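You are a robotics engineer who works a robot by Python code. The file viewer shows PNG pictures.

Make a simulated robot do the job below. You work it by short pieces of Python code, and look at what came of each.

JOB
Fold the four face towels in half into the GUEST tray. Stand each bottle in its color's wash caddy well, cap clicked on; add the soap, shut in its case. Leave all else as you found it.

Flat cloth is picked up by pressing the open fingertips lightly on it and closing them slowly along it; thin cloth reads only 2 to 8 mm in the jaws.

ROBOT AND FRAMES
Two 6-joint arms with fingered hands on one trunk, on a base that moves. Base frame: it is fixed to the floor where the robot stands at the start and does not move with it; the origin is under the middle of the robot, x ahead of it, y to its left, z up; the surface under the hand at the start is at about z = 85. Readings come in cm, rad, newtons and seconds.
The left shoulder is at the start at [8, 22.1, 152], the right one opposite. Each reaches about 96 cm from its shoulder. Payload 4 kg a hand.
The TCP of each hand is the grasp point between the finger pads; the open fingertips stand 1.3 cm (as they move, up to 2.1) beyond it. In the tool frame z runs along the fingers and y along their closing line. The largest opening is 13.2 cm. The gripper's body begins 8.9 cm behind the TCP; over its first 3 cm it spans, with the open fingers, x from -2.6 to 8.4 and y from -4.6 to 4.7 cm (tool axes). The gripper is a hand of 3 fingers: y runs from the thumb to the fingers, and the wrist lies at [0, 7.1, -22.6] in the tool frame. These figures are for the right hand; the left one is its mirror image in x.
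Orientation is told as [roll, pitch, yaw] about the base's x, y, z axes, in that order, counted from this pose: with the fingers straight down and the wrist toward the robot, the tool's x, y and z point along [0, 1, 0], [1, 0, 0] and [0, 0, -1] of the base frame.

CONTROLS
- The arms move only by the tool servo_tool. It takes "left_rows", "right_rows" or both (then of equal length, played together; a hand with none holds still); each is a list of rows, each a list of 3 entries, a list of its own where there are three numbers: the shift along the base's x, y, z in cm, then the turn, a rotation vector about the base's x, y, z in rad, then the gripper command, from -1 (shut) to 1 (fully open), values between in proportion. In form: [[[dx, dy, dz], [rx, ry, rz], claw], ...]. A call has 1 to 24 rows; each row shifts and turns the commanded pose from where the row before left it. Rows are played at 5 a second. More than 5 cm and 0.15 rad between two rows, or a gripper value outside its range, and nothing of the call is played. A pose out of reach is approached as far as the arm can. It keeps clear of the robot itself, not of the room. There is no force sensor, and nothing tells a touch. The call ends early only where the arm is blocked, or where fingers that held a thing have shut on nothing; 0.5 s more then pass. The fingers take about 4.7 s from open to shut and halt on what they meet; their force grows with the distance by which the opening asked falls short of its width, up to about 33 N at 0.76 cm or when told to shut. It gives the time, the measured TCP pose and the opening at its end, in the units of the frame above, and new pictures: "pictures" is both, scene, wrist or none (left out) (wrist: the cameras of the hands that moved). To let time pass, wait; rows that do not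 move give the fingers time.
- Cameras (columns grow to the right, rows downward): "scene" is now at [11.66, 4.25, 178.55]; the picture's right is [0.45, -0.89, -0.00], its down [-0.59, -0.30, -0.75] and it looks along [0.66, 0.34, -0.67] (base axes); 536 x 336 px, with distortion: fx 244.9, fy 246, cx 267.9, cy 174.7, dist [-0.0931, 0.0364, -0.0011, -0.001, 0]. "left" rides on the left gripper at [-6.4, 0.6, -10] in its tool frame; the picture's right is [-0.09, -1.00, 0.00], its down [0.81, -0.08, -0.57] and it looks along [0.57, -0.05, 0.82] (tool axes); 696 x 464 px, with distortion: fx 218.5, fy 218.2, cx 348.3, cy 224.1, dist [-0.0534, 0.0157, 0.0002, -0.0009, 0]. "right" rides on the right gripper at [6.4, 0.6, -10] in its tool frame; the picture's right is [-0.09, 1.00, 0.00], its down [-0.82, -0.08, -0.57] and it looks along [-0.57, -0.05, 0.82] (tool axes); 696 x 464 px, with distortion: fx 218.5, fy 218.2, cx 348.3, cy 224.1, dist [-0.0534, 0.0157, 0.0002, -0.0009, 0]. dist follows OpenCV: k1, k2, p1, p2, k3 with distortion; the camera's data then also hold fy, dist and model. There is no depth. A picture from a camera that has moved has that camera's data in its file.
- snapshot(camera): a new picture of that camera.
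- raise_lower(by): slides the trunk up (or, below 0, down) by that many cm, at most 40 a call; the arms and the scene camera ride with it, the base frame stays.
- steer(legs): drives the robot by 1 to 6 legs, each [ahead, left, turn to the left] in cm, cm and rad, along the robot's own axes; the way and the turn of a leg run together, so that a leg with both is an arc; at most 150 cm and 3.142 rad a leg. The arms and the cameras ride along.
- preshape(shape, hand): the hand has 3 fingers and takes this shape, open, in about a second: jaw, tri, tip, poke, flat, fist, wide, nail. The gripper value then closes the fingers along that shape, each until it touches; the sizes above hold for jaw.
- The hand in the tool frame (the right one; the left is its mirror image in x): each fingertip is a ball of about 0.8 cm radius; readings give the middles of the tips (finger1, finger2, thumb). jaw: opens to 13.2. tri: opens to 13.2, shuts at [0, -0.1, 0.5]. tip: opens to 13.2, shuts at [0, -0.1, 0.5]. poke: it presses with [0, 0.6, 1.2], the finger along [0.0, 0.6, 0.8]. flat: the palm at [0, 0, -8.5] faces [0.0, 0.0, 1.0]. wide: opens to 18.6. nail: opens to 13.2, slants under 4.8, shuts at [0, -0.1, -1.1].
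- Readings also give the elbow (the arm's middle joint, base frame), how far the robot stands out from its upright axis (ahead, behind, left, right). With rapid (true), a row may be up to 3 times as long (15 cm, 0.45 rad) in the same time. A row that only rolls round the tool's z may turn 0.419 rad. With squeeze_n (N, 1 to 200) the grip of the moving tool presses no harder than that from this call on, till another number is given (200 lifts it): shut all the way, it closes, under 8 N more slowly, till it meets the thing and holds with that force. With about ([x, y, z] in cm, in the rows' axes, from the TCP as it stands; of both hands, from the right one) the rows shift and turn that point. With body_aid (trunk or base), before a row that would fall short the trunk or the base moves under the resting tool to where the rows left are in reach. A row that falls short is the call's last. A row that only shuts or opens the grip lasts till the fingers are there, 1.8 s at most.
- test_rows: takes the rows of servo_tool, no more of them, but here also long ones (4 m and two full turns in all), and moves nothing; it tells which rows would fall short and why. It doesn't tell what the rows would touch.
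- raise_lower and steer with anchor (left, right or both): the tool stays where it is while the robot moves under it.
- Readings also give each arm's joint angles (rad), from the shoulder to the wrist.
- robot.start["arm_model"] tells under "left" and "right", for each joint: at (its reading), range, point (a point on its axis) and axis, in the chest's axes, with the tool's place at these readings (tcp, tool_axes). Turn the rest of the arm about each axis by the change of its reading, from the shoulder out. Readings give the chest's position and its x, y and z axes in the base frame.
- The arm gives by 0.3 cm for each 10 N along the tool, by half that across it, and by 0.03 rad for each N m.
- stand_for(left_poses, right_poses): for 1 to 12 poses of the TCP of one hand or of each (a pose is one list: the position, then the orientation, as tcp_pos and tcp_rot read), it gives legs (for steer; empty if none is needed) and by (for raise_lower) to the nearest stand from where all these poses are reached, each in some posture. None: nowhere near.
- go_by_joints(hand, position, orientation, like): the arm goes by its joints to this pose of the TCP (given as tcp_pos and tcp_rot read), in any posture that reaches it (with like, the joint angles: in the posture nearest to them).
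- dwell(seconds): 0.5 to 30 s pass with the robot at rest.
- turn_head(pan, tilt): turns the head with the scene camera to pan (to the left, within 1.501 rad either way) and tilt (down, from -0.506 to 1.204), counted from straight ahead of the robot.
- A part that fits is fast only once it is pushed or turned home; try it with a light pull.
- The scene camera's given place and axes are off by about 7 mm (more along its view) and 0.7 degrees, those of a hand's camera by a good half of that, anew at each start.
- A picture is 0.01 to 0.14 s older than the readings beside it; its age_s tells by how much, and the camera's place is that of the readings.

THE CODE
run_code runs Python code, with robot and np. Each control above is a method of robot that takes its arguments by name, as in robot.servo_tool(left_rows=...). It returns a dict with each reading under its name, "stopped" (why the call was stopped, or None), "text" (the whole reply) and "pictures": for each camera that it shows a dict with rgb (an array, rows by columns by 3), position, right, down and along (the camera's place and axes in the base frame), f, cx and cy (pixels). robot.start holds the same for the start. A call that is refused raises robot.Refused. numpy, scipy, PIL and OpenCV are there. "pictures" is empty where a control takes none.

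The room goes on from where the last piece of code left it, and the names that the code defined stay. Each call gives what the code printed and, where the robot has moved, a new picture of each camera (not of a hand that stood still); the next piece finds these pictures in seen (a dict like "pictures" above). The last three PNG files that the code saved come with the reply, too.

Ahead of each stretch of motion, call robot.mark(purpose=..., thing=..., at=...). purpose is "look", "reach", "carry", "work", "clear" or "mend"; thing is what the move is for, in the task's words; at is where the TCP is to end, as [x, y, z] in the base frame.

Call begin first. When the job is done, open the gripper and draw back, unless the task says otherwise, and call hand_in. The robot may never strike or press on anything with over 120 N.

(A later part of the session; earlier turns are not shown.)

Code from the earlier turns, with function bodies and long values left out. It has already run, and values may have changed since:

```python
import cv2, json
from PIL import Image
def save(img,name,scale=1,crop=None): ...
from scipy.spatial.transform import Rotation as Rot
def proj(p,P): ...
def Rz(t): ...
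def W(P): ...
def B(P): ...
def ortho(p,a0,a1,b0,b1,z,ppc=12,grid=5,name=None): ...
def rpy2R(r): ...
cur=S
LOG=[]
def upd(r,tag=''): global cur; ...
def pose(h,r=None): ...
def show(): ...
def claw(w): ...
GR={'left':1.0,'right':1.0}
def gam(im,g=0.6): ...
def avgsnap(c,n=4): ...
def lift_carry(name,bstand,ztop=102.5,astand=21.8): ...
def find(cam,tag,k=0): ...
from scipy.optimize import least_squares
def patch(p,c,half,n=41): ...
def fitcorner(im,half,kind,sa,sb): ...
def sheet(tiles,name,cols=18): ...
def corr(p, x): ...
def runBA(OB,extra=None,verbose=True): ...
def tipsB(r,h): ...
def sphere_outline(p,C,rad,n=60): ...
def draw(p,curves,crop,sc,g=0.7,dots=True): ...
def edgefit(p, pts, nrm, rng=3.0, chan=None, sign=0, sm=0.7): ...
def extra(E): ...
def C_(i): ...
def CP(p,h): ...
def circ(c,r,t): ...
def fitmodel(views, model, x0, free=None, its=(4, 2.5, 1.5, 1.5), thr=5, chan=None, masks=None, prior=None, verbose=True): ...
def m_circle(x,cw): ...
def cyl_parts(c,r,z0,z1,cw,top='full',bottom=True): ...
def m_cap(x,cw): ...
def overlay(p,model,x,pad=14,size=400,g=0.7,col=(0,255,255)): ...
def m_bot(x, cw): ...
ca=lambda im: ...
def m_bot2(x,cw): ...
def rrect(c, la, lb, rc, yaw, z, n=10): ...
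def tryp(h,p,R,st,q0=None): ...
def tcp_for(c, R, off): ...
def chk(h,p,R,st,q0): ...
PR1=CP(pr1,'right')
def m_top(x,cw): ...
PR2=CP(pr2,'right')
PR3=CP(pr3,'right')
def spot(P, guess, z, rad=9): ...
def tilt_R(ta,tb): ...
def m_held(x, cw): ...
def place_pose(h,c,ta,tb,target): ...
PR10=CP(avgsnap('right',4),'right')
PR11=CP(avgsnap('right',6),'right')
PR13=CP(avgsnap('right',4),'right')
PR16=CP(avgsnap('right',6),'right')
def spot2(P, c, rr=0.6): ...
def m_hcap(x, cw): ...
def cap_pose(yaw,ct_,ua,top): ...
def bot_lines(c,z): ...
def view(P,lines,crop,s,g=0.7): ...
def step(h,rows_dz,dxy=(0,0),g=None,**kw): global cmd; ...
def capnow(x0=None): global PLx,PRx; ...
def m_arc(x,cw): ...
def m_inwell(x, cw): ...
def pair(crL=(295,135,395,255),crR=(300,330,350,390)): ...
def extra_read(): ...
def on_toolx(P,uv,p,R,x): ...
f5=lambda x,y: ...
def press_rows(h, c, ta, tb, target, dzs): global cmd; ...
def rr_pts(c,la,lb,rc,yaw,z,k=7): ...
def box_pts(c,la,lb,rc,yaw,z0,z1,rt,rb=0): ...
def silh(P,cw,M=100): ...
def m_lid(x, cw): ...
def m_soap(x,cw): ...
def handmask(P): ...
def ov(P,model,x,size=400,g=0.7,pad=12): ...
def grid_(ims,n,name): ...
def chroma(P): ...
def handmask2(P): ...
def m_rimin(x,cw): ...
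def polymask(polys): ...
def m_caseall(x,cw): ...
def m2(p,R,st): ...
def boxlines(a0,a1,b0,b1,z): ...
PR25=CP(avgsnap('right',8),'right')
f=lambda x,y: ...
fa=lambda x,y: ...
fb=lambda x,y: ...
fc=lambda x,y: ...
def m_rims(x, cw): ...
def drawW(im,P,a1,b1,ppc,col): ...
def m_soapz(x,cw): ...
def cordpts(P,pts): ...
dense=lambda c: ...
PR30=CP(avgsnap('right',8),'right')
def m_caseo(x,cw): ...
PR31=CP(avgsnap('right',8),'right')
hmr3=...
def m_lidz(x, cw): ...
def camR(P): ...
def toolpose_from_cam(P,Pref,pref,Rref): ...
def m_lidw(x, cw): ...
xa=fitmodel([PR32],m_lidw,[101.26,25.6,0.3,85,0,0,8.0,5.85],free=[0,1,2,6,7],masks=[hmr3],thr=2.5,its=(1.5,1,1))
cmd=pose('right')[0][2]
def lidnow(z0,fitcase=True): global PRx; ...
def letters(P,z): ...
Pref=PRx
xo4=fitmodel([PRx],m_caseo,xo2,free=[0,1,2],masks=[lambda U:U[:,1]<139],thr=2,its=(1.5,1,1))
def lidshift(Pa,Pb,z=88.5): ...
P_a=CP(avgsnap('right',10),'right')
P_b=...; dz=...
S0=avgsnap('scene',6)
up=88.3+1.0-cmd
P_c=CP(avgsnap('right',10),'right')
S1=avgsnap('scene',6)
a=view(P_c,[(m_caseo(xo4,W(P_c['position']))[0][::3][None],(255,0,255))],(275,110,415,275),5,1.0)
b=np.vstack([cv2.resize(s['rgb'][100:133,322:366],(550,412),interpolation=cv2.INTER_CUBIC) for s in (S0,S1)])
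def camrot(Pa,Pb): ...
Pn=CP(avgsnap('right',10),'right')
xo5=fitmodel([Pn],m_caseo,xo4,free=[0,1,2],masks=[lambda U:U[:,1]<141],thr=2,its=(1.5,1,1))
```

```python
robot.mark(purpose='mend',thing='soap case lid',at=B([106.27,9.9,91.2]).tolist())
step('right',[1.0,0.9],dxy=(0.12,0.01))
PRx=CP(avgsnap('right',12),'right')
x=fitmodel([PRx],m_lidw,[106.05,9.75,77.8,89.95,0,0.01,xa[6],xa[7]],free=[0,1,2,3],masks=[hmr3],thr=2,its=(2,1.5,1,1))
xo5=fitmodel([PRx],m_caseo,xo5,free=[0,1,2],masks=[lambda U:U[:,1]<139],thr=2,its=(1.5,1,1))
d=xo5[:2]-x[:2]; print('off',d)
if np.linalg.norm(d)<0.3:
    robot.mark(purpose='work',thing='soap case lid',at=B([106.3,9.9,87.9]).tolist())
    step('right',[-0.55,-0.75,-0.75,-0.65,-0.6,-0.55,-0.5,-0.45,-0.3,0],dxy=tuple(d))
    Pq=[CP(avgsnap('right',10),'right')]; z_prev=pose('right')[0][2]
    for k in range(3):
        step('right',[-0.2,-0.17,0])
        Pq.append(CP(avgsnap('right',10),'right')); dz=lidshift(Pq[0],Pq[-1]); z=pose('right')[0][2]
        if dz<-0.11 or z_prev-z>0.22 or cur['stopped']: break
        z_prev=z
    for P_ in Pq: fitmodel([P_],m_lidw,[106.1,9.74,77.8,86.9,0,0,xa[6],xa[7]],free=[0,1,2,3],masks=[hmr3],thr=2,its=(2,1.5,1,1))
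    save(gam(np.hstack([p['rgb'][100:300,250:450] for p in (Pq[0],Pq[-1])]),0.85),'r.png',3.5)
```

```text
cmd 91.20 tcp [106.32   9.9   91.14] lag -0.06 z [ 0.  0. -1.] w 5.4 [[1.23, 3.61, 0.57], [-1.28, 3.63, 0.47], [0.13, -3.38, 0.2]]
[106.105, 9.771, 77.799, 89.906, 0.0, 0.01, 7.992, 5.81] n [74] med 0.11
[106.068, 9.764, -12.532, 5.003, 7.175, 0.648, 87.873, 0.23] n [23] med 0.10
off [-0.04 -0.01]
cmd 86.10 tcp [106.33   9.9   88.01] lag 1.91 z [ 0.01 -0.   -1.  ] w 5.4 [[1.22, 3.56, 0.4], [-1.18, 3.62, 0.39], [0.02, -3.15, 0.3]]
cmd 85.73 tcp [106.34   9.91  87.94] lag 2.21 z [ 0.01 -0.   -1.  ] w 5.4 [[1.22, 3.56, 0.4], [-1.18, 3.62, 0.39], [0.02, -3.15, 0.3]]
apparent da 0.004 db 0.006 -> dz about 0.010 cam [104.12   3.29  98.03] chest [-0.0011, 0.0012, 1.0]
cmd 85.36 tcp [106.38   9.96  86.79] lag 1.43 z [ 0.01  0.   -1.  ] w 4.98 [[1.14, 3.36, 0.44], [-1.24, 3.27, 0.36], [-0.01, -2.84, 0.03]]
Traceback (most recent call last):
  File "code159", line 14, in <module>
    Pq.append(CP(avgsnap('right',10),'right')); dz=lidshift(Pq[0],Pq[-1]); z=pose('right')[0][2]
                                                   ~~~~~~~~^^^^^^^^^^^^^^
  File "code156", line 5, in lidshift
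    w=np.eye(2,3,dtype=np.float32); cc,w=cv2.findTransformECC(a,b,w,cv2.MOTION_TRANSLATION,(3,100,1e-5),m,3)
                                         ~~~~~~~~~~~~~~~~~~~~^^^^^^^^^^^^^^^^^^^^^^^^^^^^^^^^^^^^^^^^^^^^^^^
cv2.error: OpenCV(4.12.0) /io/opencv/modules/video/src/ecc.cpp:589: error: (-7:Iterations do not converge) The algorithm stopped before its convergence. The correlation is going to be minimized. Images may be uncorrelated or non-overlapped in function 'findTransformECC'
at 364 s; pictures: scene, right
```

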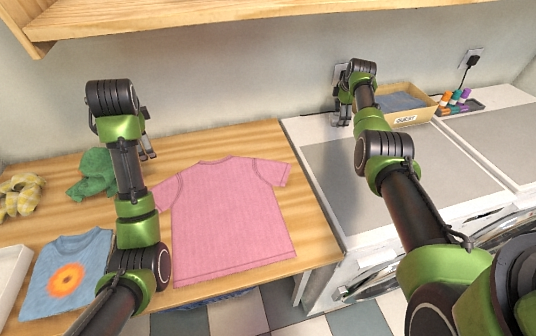

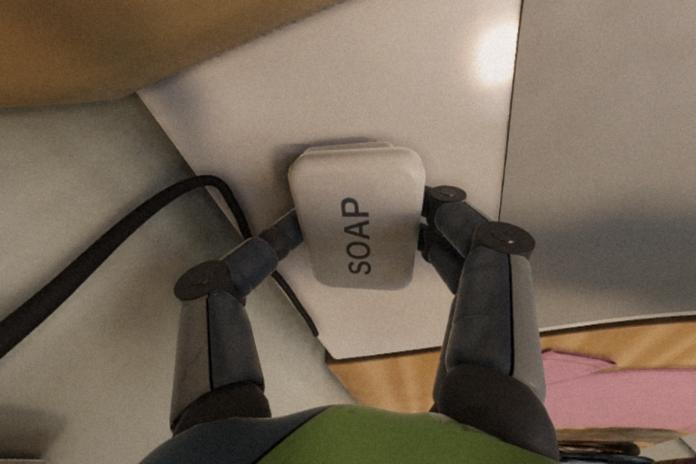

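```python
Ps=Pq[-1]; print(W(Ps['position']))
hmr4=polymask([[(300,205),(275,198),(185,255),(155,280),(160,464),(275,464),(240,300),(305,240)],[(420,180),(430,175),(480,182),(550,230),(565,464),(425,464),(445,290),(416,250)]])
res=[]
for z0,b0 in ((86.9,9.74),(87.4,9.8),(87.8,9.8)):
    x=fitmodel([Ps],m_lidw,[106.05,b0,77.8,z0,0,0,xa[6],xa[7]],free=[0,1,2,3],masks=[hmr4],thr=2,its=(5,3,2,1.5))
    x=fitmodel([Ps],m_lidw,x,free=[0,1,2,3,4,5],masks=[hmr4],thr=2,its=(2,1.5,1)); res.append(x)
xo6=fitmodel([Ps],m_caseo,xo5,free=[0,1,2],masks=[lambda U:U[:,1]<150],thr=2,its=(2.5,1.5,1))
a=view(Ps,[(m_lidw(res[1],W(Ps['position'])),(0,255,255)),(m_caseo(xo6,W(Ps['position'])),(255,0,255))],(265,125,445,305),5,0.9)
sn=avgsnap('scene',8); b=cv2.resize(sn['rgb'][98:134,324:360],(900,900),interpolation=cv2.INTER_CUBIC)
Image.fromarray(np.hstack([a,b])).save('o.png')
print(cur['stopped'],cur['right_fingertips'])
```

```text
[104.19   3.31  96.87]
[105.837, 9.961, 78.349, 86.935, 0.0, 0.0, 7.992, 5.81] n [48] med 0.39
[105.807, 9.992, 79.272, 87.103, 0.156, -0.067, 7.992, 5.81] n [69] med 0.24
[105.81, 9.875, 75.694, 87.389, 0.0, 0.0, 7.992, 5.81] n [48] med 0.28
[105.718, 9.897, 77.765, 87.32, 0.131, -0.014, 7.992, 5.81] n [68] med 0.14
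[105.797, 9.852, 76.808, 87.498, 0.0, 0.0, 7.992, 5.81] n [50] med 0.37
[105.805, 9.88, 76.926, 87.447, -0.01, -0.019, 7.992, 5.81] n [45] med 0.26
[106.077, 9.767, -12.473, 5.003, 7.175, 0.648, 87.873, 0.23] n [17] med 0.09
None [[1.14, 3.36, 0.44], [-1.24, 3.27, 0.36], [-0.01, -2.84, 0.03]]
at 364 s; pictures: o.png
```

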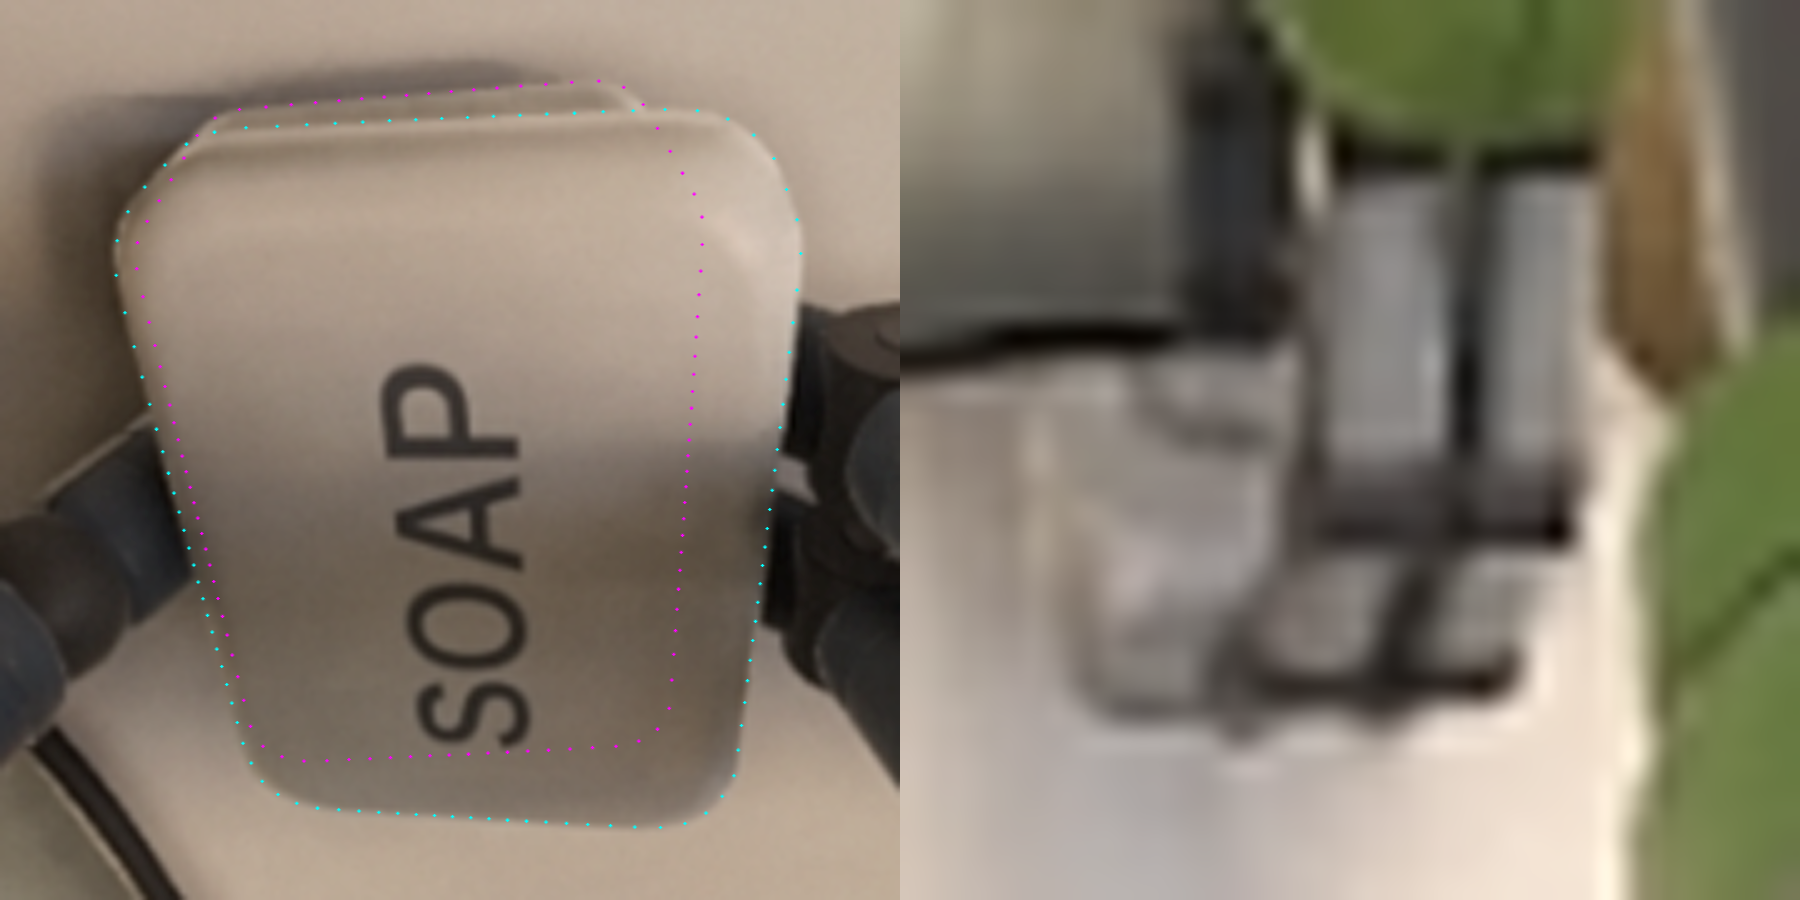

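```python
def inside_rim(P,shrink=0.15):
    U=proj(P,B(rrect((106.07,9.72),4.45-2*shrink,6.62-2*shrink,0.5,-12.1,87.92,n=6))); m=np.zeros((464,696),np.uint8); cv2.fillPoly(m,[U.round().astype(np.int32)],1)
    return lambda Q:m[np.clip(Q[:,1].round().astype(int),0,463),np.clip(Q[:,0].round().astype(int),0,695)]>0
for z0 in (85.2,85.7):
    xq=fitmodel([chroma(PR30),chroma(PR31)],m_soapz,[106.2,9.75,-13,z0],free=[0,1,2,3],masks=[inside_rim(PR30),inside_rim(PR31)],thr=6,its=(5,3,2,1.5))
def m_both(x,cw): return m_soapz(x,cw)+[rrect((106.07,9.72),4.45,6.62,0.5,-12.1,87.92,n=8),rrect((106.07,9.72),5.0,7.17,0.7,-12.1,87.92,n=8)]
a=view(PR31,[(m_both(xq,W(PR31['position'])),(0,255,255))],(520,0,696,176),5,0.8)
b=view(PR30,[(m_both(xq,W(PR30['position'])),(0,255,255))],(285,120,420,255),880/135,0.8)
Image.fromarray(np.hstack([a,cv2.resize(b,(880,880))])).save('o.png')
```

```text
[106.396, 10.142, -14.778, 85.172] n [84, 15] med 0.25
[106.112, 9.667, -14.101, 85.817] n [74, 27] med 0.19
at 364 s; pictures: o.png
```

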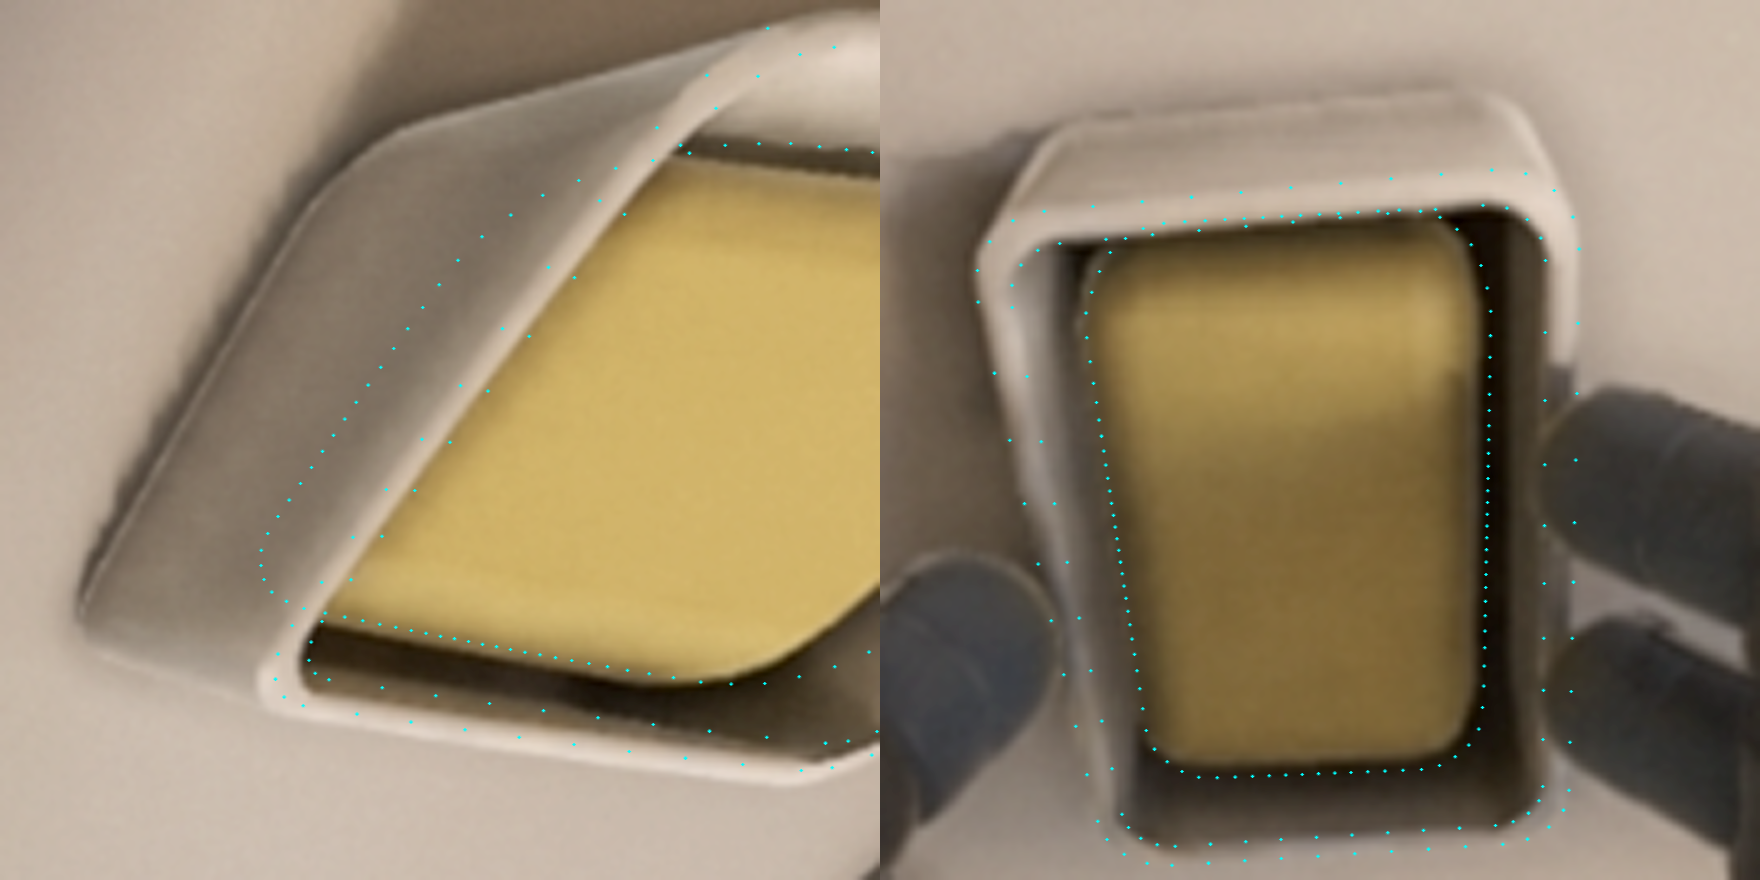

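```python
g31=lambda x,y:(520+(x+.5)/5-.5,(y+.5)/5-.5); k_=880/135; g30=lambda x,y:(285+(x-880+.5)/k_-.5,120+(y+.5)/k_-.5)
o31=np.array([g31(*p) for p in ((700,159),(790,170),(875,180),(330,623),(480,655),(640,684),(750,672),(820,632),(875,590))])
o30=np.array([g30(*p) for p in ((1082,340),(1108,520),(1138,700),(1481,340),(1479,520),(1476,690),(1230,765),(1320,762),(1410,757))])
def dist_poly(U,pts):
    A=U;Bv=np.roll(U,-1,0)-U;out=[]
    for p in pts:
        t=np.clip(((p-A)*Bv).sum(1)/(Bv**2).sum(1),0,1);dd=p-(A+t[:,None]*Bv);i=np.linalg.norm(dd,axis=1).argmin();out.append((Bv[i,0]*dd[i,1]-Bv[i,1]*dd[i,0])/np.linalg.norm(Bv[i]))
    return np.array(out)
def rs(x): return np.r_[dist_poly(proj(PR31,B(m_soapz(x,W(PR31['position']))[0])),o31),dist_poly(proj(PR30,B(m_soapz(x,W(PR30['position']))[0])),o30)]
s=least_squares(rs,[106.15,9.7,-13,85.4]); print(s.x.round(2),'top',round(s.x[3]+2.085,2),s.fun.round(1))
# rim height from the outer edges seen against the counter and the inner edges seen against the inside
i31=np.array([g31(*p) for p in ((670,155),(560,292),(440,450),(330,600))]); e31=np.array([g31(*p) for p in ((330,718),(500,745),(700,775))])
i30=np.array([g30(*p) for p in ((1080,240),(1280,222),(1470,205))]); e30=np.array([g30(*p) for p in ((985,330),(1010,440),(1578,260),(1577,330),(1200,853),(1350,848),(1480,841))])
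def rr(x):
    I=rrect(x[:2],x[3]-2*x[6],x[4]-2*x[6],0.45,x[2],x[5],n=4);O=rrect(x[:2],x[3],x[4],0.7,x[2],x[5],n=4)
    return np.r_[dist_poly(proj(PR31,B(I)),i31),dist_poly(proj(PR31,B(O)),e31),dist_poly(proj(PR30,B(I)),i30),dist_poly(proj(PR30,B(O)),e30),(x[6]-0.26)*20,(x[4]-7.17)*5]
s=least_squares(rr,[106.07,9.72,-12.1,5.0,7.17,87.92,0.26]); print(s.x.round(2),s.fun.round(1))
```

```text
[106.12   9.8  -13.98  85.46] top 87.55 [-0.1  0.1  0.3 -1.3 -1.8 -2.  -0.9  0.6  0.2 -2.1 -2.2 -1.8  1.   0.9  0.9  0.1 -0.   0.2]
[106.03   9.72 -11.98   5.09   7.11  87.86   0.27] [-0.4 -0.2  0.1  0.6  0.   0.6  1.7  0.1 -0.1 -0.1 -0.   0.  -1.3 -1.3 -0.6  0.2  0.4  0.1 -0.3]
at 364 s; pictures: none, as the robot has not moved
```

```python
robot.mark(purpose='mend',thing='soap case lid',at=B([106.6,9.7,90.8]).tolist())
step('right',[0.8,0.6],dxy=(-0.1,-0.05))
r=upd(robot.servo_tool(right_rows=[[[0,0,0],[0,0,0],claw(6.7)]],pictures='none'),'let go lid');GR['right']=claw(6.7)
print(pose('right')[0],cur['right_gripper_width'],cur['right_fingertips'])
Pt_=CP(avgsnap('right',10),'right')
x=fitmodel([Pt_],m_lidw,[106.07,9.76,77.8,86.9,0,0,xa[6],xa[7]],free=[0,1,2,3],masks=[hmr4],thr=2,its=(4,3,2,1.5))
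x=fitmodel([Pt_],m_lidw,x,free=[0,1,2,3,4,5],masks=[hmr4],thr=2,its=(2,1.5,1))
a=view(Pt_,[(m_lidw(x,W(Pt_['position'])),(0,255,255))],(245,115,465,315),4.5,0.9)
Image.fromarray(a).save('o.png')
```

```text
cmd 86.76 tcp [106.21   9.86  86.88] lag 0.12 z [ 0.    0.01 -1.  ] w 4.98 [[1.16, 3.24, 0.38], [-1.24, 3.27, 0.36], [-0.01, -2.84, 0.03]]
[106.2    9.78  86.71] 6.64 [[1.18, 4.12, 0.47], [-1.15, 4.11, 0.51], [-0.08, -4.23, 0.39]]
[105.783, 9.622, 77.503, 86.936, 0.0, 0.0, 7.992, 5.81] n [86] med 0.23
[105.784, 9.597, 77.701, 86.977, 0.01, 0.007, 7.992, 5.81] n [79] med 0.22
at 367 s; pictures: scene, right, o.png
```

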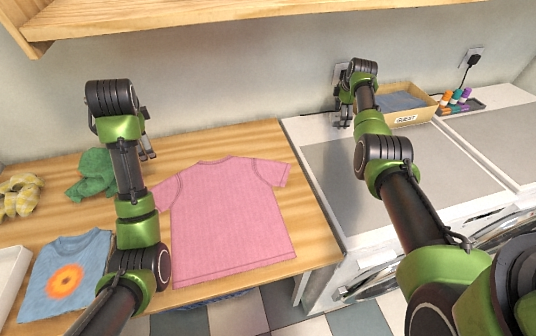

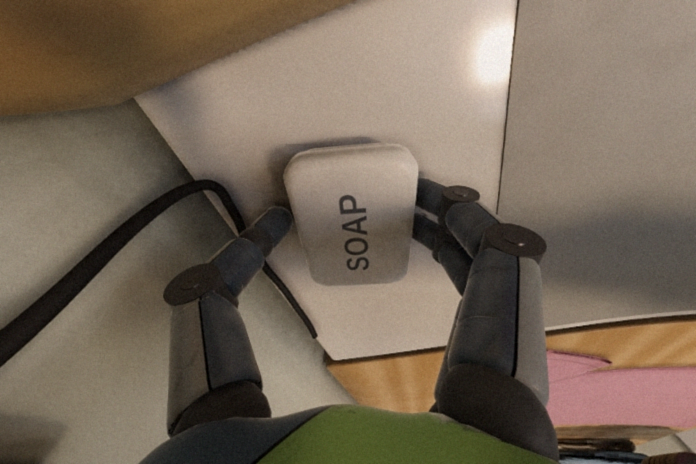

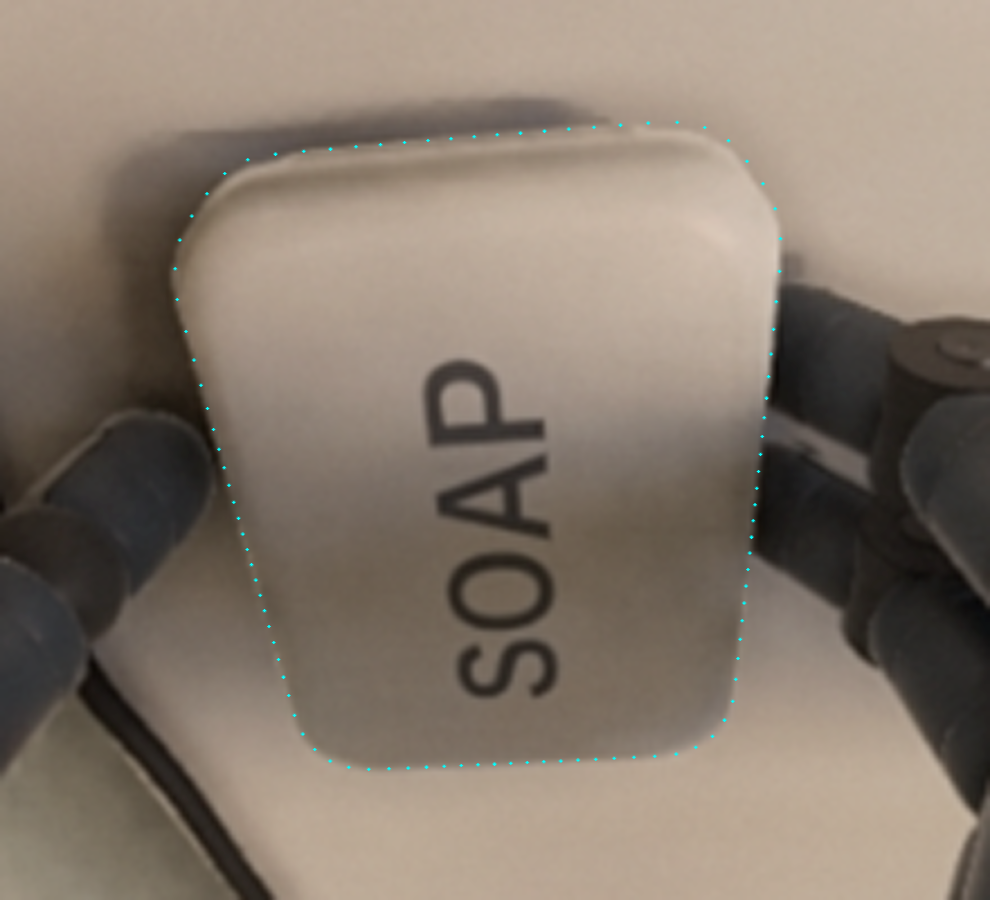

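```python
cmd=pose('right')[0][2]
step('right',[0.3,1.2,1.4,0.9],dxy=(-0.42,-0.1))
Pu0=CP(avgsnap('right',10),'right')
xl0=fitmodel([Pu0],m_lidw,[105.78,9.62,77.6,86.95,0,0,xa[6],xa[7]],free=[0,1,2,3],masks=[hmr3],thr=2,its=(2,1.5,1))
p_,R_=pose('right'); tgt=np.r_[xl0[:2],0]-R_@[0,0.5,0]; d=(tgt-p_)[:2]; print('shift',d)
if np.linalg.norm(d)<1.0:
    robot.mark(purpose='work',thing='soap case lid',at=B([tgt[0],tgt[1],89.7]).tolist())
    rows=[[B([d[0]/2,d[1]/2,0]).tolist(),[0,0,0],-1]]*2+[[[0,0,0],[0,0,0],-1]]
    r=upd(robot.servo_tool(right_rows=rows,pictures='none'),'shut over lid');GR['right']=-1
show()
Pu1=CP(avgsnap('right',10),'right')
save(gam(np.hstack([p['rgb'][110:290,260:440] for p in (Pu0,Pu1)]),0.85),'r.png',4)
```

```text
cmd 90.51 tcp [105.75   9.74  90.48] lag -0.03 z [ 0.  0. -1.] w 6.68 [[1.18, 4.12, 0.47], [-1.15, 4.11, 0.51], [-0.08, -4.23, 0.39]]
[105.857, 9.655, 76.921, 86.951, 0.0, 0.0, 7.992, 5.81] n [94] med 0.19
shift [ 0.59 -0.19]
t 368.9 stand [ 26.45  60.48  -0.03 118.29]
left [96.1  76.59 97.47] z [ 0.14  0.02 -0.99] y [-0.98 -0.15 -0.14] w 3.53 q [-0.11  0.75  1.78 -0.22 -1.71 -2.97] tips [[-1.16, 2.49, 0.5], [1.22, 2.5, 0.52], [-0.04, -2.63, 0.34]]
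right [106.33   9.54  90.5 ] z [ 0.    0.01 -1.  ] y [-0.98  0.21  0.  ] w 3.76 q [ 0.37  1.21  0.61  0.14 -1.13  2.94] tips [[1.26, 2.71, 0.49], [-1.18, 2.7, 0.53], [-0.02, -2.72, 0.34]]
at 370 s; pictures: scene, right, r.png
```

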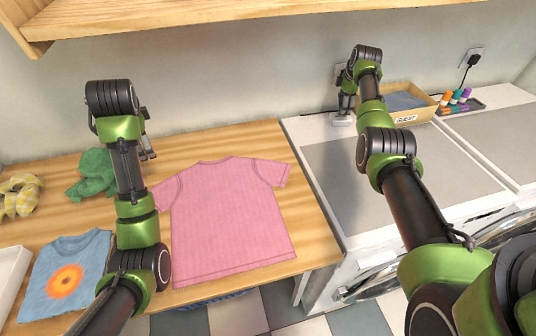

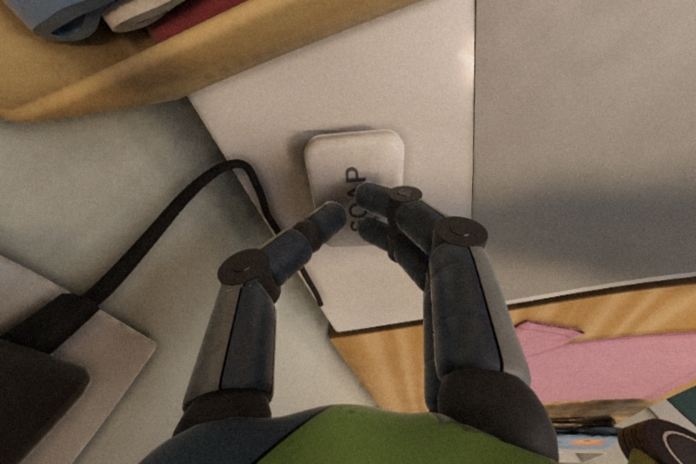

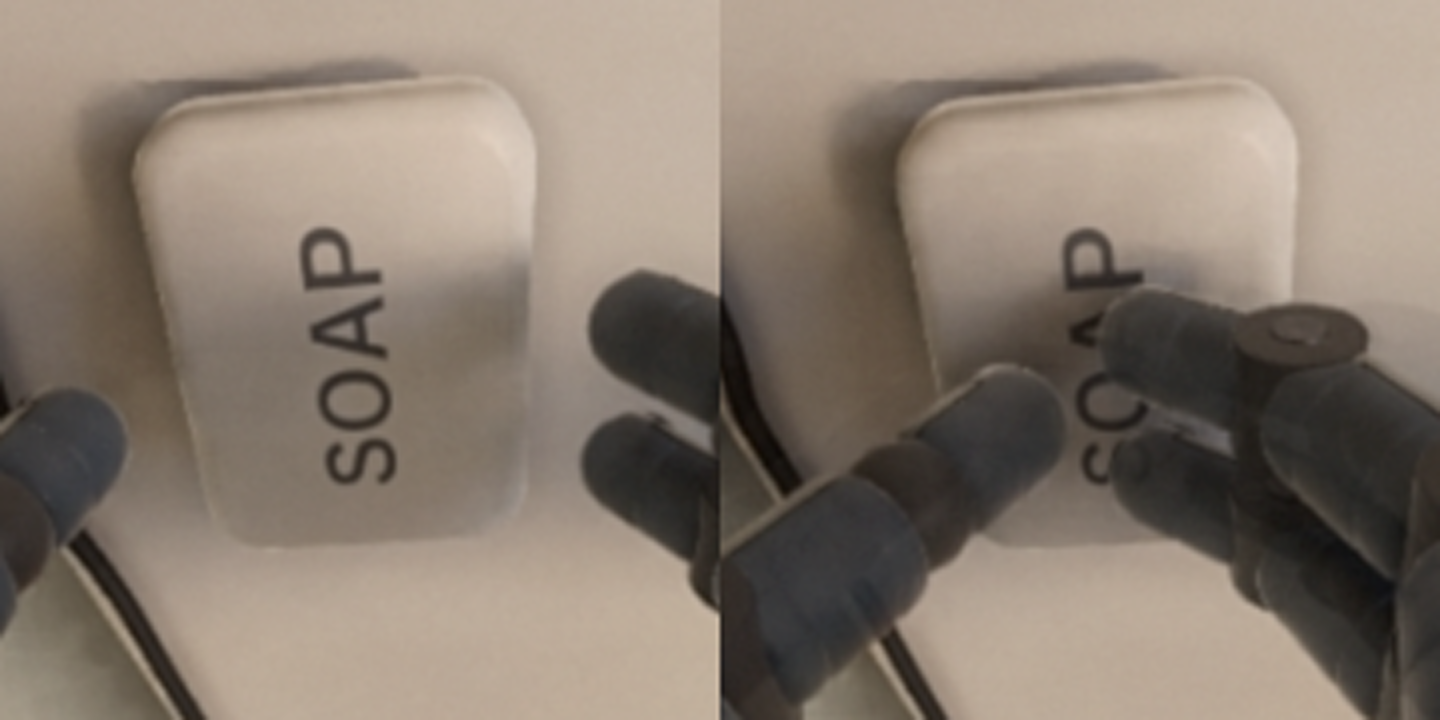

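```python
r=upd(robot.servo_tool(right_rows=[[[0,0,0],[0,0,0],-1],[[0,0,0],[0,0,0],-1]],pictures='none'))
print(cur['right_gripper_width'],cur['right_fingertips'],cur['stopped'])
def topshift(Pa,Pb,z=88.5):
    a,b=letters(Pa,z),letters(Pb,z); m=np.zeros(a.shape,np.uint8); m[135:215,205:265]=1
    w=np.eye(2,3,dtype=np.float32)
    try: cc,w=cv2.findTransformECC(a,b,w,cv2.MOTION_TRANSLATION,(3,100,1e-5),m,3)
    except cv2.error: print('no match'); return 0
    db,da=-w[0,2]/40,-w[1,2]/40; c=W(Pb['position']); k=(c[2]-z)/(7.8-c[1])
    print('   P: cc %.2f da %.3f db %.3f -> dz about %.3f'%(cc,da,db,db*k),'chest',cur['chest axes'][2]); return db*k
cmd=pose('right')[0][2]; Pv=[]
if cur['right_gripper_width']<0.6:
    for dzs in ([-0.4,-0.45,-0.5,-0.45,0],[-0.45,-0.45,0],[-0.4,-0.35,0,0]):
        z_prev=pose('right')[0][2]
        step('right',dzs); Pv.append(CP(avgsnap('right',10),'right')); dz=topshift(Pu0,Pv[-1])
        if cur['stopped'] or dz<-0.16 or (len(Pv)>1 and z_prev-pose('right')[0][2]>0.5): break
    save(gam(np.hstack([p['rgb'][110:290,260:440] for p in Pv]),0.85),'r.png',3)
```

```text
0.0 [[1.14, 0.35, 0.41], [-1.24, 0.31, 0.43], [0.03, 0.17, 0.14]] None
cmd 88.69 tcp [106.34   9.54  89.66] lag 0.97 z [ 0.01  0.   -1.  ] w 0.0 [[1.18, 0.46, 0.38], [-1.23, 0.43, 0.34], [0.06, -0.22, 0.18]]
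   P: cc 0.52 da 0.006 db -0.049 -> dz about -0.112 chest [0.0017, 0.0008, 1.0]
cmd 87.79 tcp [106.44   9.54  89.26] lag 1.47 z [ 0.01 -0.   -1.  ] w 0.06 [[1.27, -0.01, 0.05], [-1.21, 0.04, -0.03], [0.04, 0.31, -0.16]]
no match
cmd 87.04 tcp [106.58   9.57  88.98] lag 1.94 z [ 0.02 -0.   -1.  ] w 0.0 [[1.21, -0.62, -0.2], [-1.19, -0.57, -0.22], [-0.01, 0.85, -0.53]]
   P: cc 0.37 da 0.144 db -0.085 -> dz about -0.185 chest [-0.0001, 0.0013, 1.0]
at 380 s; pictures: scene, right, r.png
```

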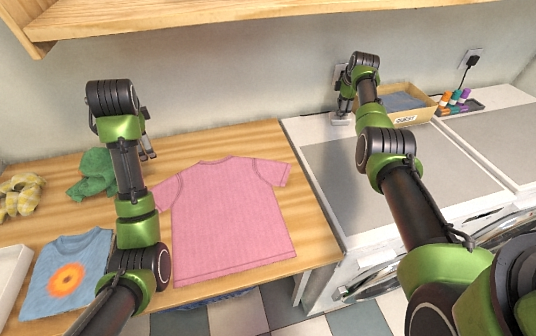

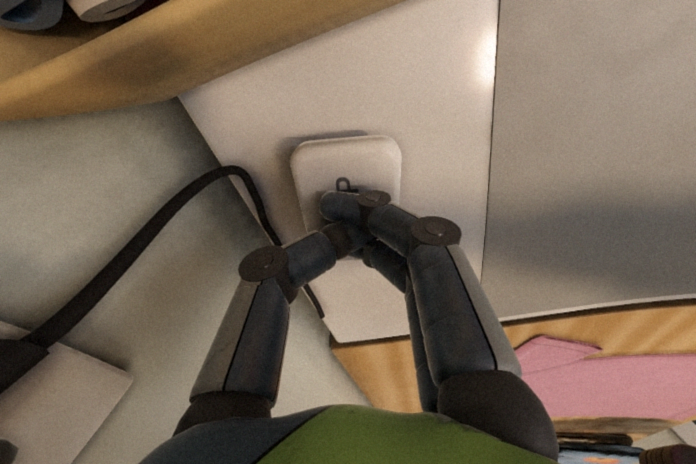

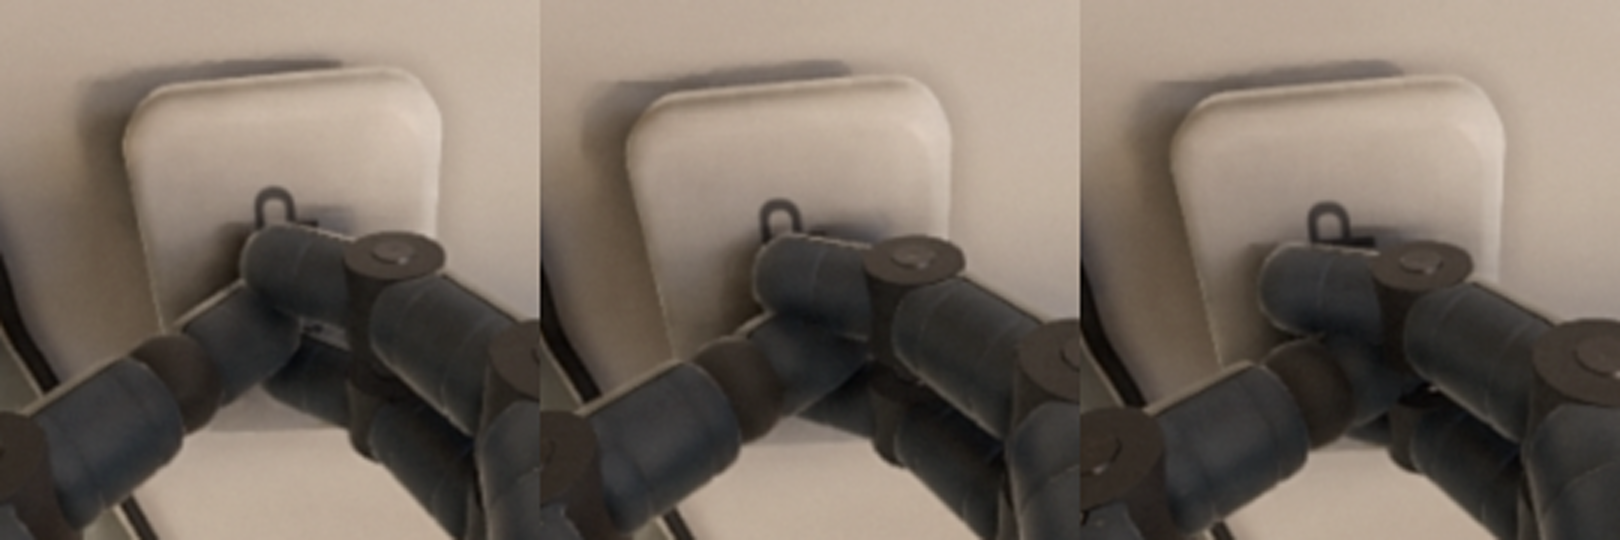

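```python
hm5=polymask([[(312,188),(360,180),(395,186),(470,220),(565,464),(160,464),(230,255),(300,218)]])
ims=[]
for P_ in [Pu0,Pu1]+Pv:
    m_=hmr3 if P_ is Pu0 else hm5
    x=fitmodel([P_],m_lidw,[105.95,9.68,77.3,86.9,0,0,xa[6],xa[7]],free=[0,1,2,3],masks=[m_],thr=2,its=(4,2.5,1.5,1))
    ims.append(gam(ortho(P_,102,110,4.5,12.5,88.5,ppc=50,grid=1),0.9))
grid_(ims,3,'o.png')
```

```text
[105.857, 9.655, 76.948, 86.951, 0.0, 0.0, 7.992, 5.81] n [94] med 0.20
[105.8, 9.634, 77.585, 87.073, 0.0, 0.0, 7.992, 5.81] n [45] med 0.10
[105.83, 9.616, 77.737, 87.055, 0.0, 0.0, 7.992, 5.81] n [44] med 0.10
[106.187, 9.637, 77.805, 86.673, 0.0, 0.0, 7.992, 5.81] n [26] med 0.11
[106.104, 9.63, 77.654, 86.795, 0.0, 0.0, 7.992, 5.81] n [27] med 0.12
at 380 s; pictures: o.png
```

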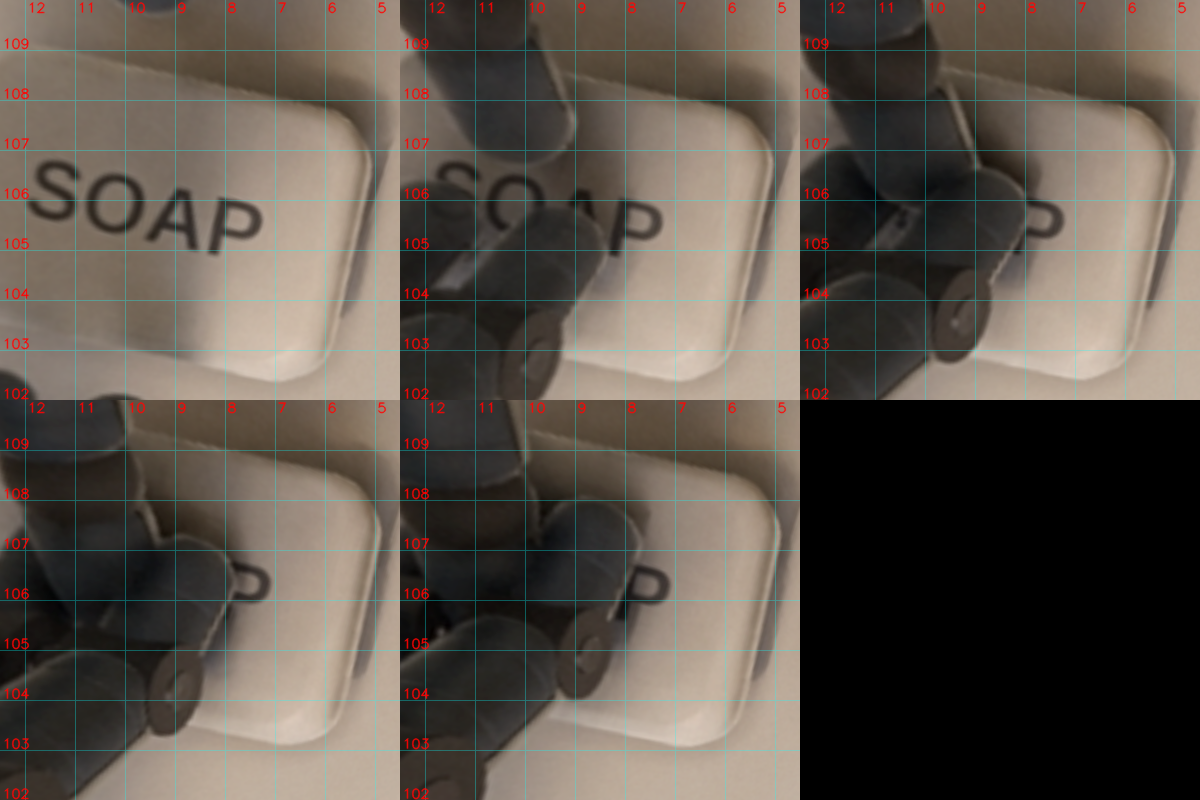

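```python
for P_ in Pv[1:]: fitmodel([P_],m_lidw,[106.47,9.5,77.7,86.95,0,0,xa[6],xa[7]],free=[0,1,2,3],masks=[hm5],thr=2,its=(2.5,1.5,1))
step('right',[-0.35,-0.35,-0.25,0])
Pv.append(CP(avgsnap('right',10),'right'))
fitmodel([Pv[-1]],m_lidw,[106.47,9.5,77.7,86.95,0,0,xa[6],xa[7]],free=[0,1,2,3],masks=[hm5],thr=2,its=(2.5,1.5,1))
if not cur['stopped']:
    robot.mark(purpose='reach',thing='soap case',at=B([106.5,9.55,88.2]).tolist())
    up=90.6-cmd
    step('right',[up*0.3,up*0.3,up*0.25,up*0.15])
    for k in range(2):
        if k==0 or cur['right_gripper_width']<6.4:
            r=upd(robot.servo_tool(right_rows=[[[0,0,0],[0,0,0],claw(6.8)]],pictures='none'))
    GR['right']=claw(6.8)
show()
Pu2=CP(avgsnap('right',12),'right')
xl1=fitmodel([Pu2],m_lidw,[106.47,9.5,77.7,86.9,0,0,xa[6],xa[7]],free=[0,1,2,3],masks=[hmr3],thr=2,its=(4,2.5,1.5,1))
a=view(Pu2,[(m_lidw(xl1,W(Pu2['position'])),(0,255,255))],(275,110,425,270),5.5,0.9)
b=cv2.resize(gam(Pv[-1]['rgb'],0.9)[110:270,275:425],(a.shape[1],a.shape[0]),interpolation=cv2.INTER_CUBIC)
Image.fromarray(np.hstack([b,a])).save('o.png')
```

```text
[106.549, 9.48, 77.582, 87.023, 0.0, 0.0, 7.992, 5.81] n [46] med 0.19
[106.508, 9.49, 77.549, 87.034, 0.0, 0.0, 7.992, 5.81] n [45] med 0.10
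cmd 86.09 tcp [106.64   9.55  88.9 ] lag 2.81 z [ 0.03 -0.01 -1.  ] w 0.0 [[1.18, -0.7, -0.4], [-1.18, -0.64, -0.33], [0.02, 0.99, -0.53]]
[106.512, 9.482, 77.559, 87.028, 0.0, 0.0, 7.992, 5.81] n [45] med 0.10
cmd 90.60 tcp [106.32   9.54  90.6 ] lag 0.00 z [ 0.  0. -1.] w 0.0 [[1.18, -0.56, 0.02], [-1.22, -0.45, 0.03], [0.02, 0.97, -0.28]]
t 386.7 stand [ 26.45  60.48  -0.03 118.29]
left [96.1  76.59 97.49] z [ 0.14  0.02 -0.99] y [-0.98 -0.15 -0.14] w 3.53 q [-0.11  0.75  1.78 -0.22 -1.71 -2.97] tips [[-1.16, 2.49, 0.5], [1.22, 2.5, 0.52], [-0.04, -2.63, 0.34]]
right [106.35   9.56  90.67] z [ 0.  0. -1.] y [-0.98  0.21  0.  ] w 6.93 q [ 0.37  1.21  0.62  0.14 -1.14  2.94] tips [[1.2, 4.27, 0.66], [-1.14, 4.19, 0.59], [0.02, -4.47, 0.34]]
[106.518, 9.485, 77.181, 86.958, 0.0, 0.0, 7.992, 5.81] n [84] med 0.22
at 387 s; pictures: scene, right, o.png
```

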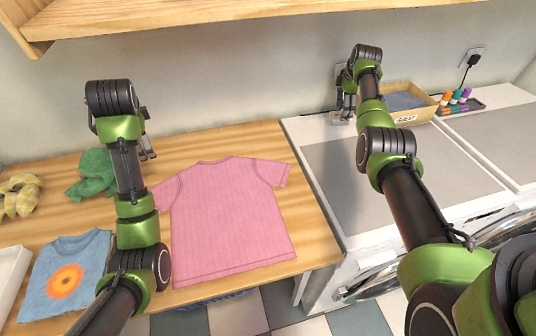

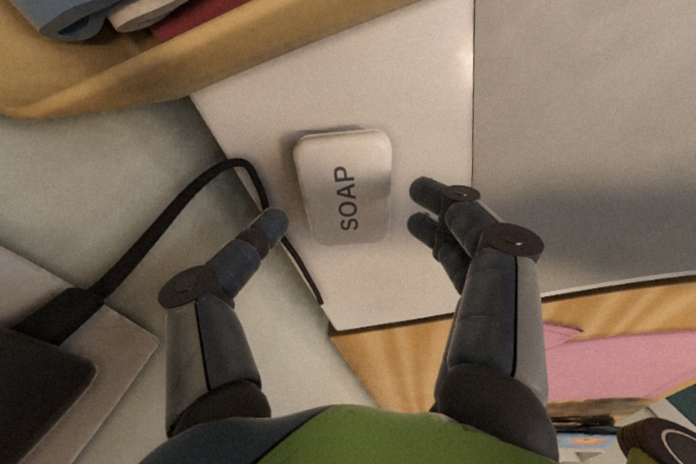

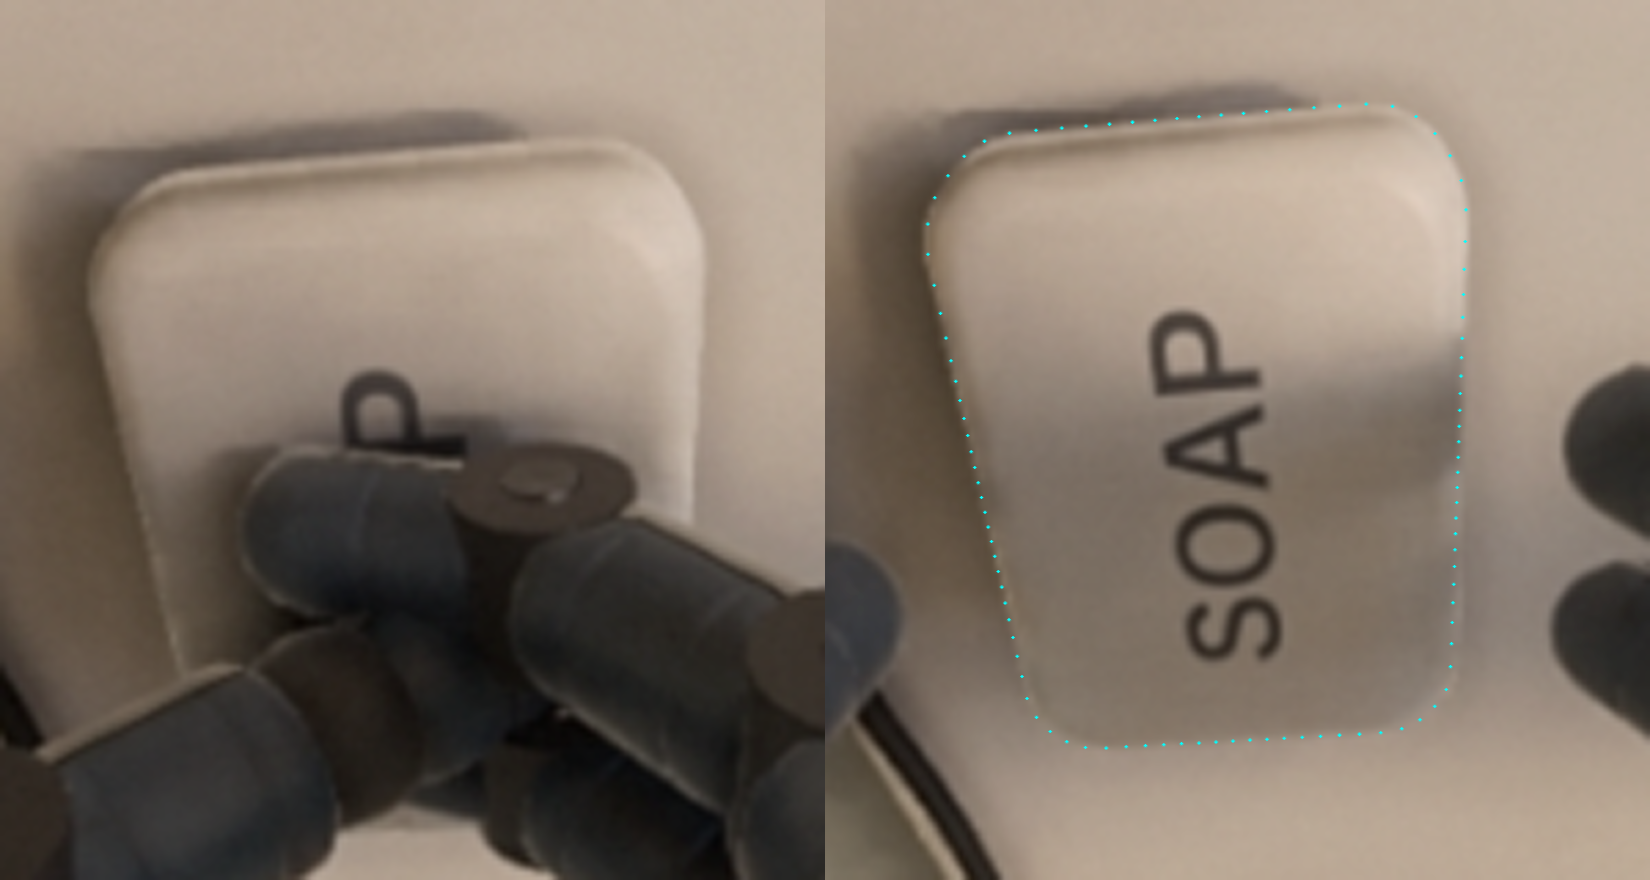

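```python
rowsA=[];ys=[];seen_t=set()
for l in LOG:
    rr_=l['r']
    if 'chest axes' not in rr_ or rr_['t'] in seen_t or 'left_elbow' not in rr_: continue
    seen_t.add(rr_['t']); A=np.array(rr_['chest axes']); c=np.array(rr_['chest position']); fwd=A[0].copy(); fwd[2]=0; lft=A[1].copy(); lft[2]=0
    M=np.zeros(2)
    for h,s in (('left',1),('right',-1)):
        sh=c+s*22.1*lft; el=np.array(rr_[h+'_elbow']); tp=np.array(rr_[h+'_tcp_pos']); Rt=rpy2R(rr_[h+'_tcp_rot']); wr=tp+Rt@[0,7.1,-22.6]
        com=0.45*(sh+el)/2+0.30*(el+wr)/2+0.25*(0.65*wr+0.35*tp); M+=[(com-c)@fwd,(com-c)@lft]
    rowsA.append([M[0]/100*9.81,1,c[2]-120]); ys.append(A[2]@fwd)
rowsA=np.array(rowsA);ys=np.array(ys); k,res_,_,_=np.linalg.lstsq(rowsA,ys,rcond=None)
print(len(ys),'moment/kg range',rowsA[:,0].min().round(2),rowsA[:,0].max().round(2),'pitch',ys.min().round(4),ys.max().round(4),'fit',k.round(6).tolist(),'rms',np.std(ys-rowsA@k).round(5))
for m in (5,8,12): print('arm %d kg: force at lag 2.26 about %.0f N'%(m,0.0053/(k[0]/m)/0.79))
print(robot.start['arm_model']['right'].keys() if isinstance(robot.start['arm_model']['right'],dict) else '')
```

```text
71 moment/kg range 5.63 8.99 pitch 0.0012 0.0043 fit [0.000634, -0.001373, 1.4e-05] rms 0.00039
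arm 5 kg: force at lag 2.26 about 53 N
arm 8 kg: force at lag 2.26 about 85 N
arm 12 kg: force at lag 2.26 about 127 N
dict_keys(['at', 'range', 'point', 'axis', 'slides', 'tcp', 'tool_axes'])
at 387 s; pictures: none, as the robot has not moved
```

```python
V=[PR1,PR2,PR3,PR10,PR11,PR13,PR16,PR25]
ims=[gam(ortho(P_,97.3,106.3,-59.5,-48,86.55,ppc=36,grid=1),0.6) for P_ in V]
grid_(ims,4,'o.png')
```

```text
at 387 s; pictures: o.png
```

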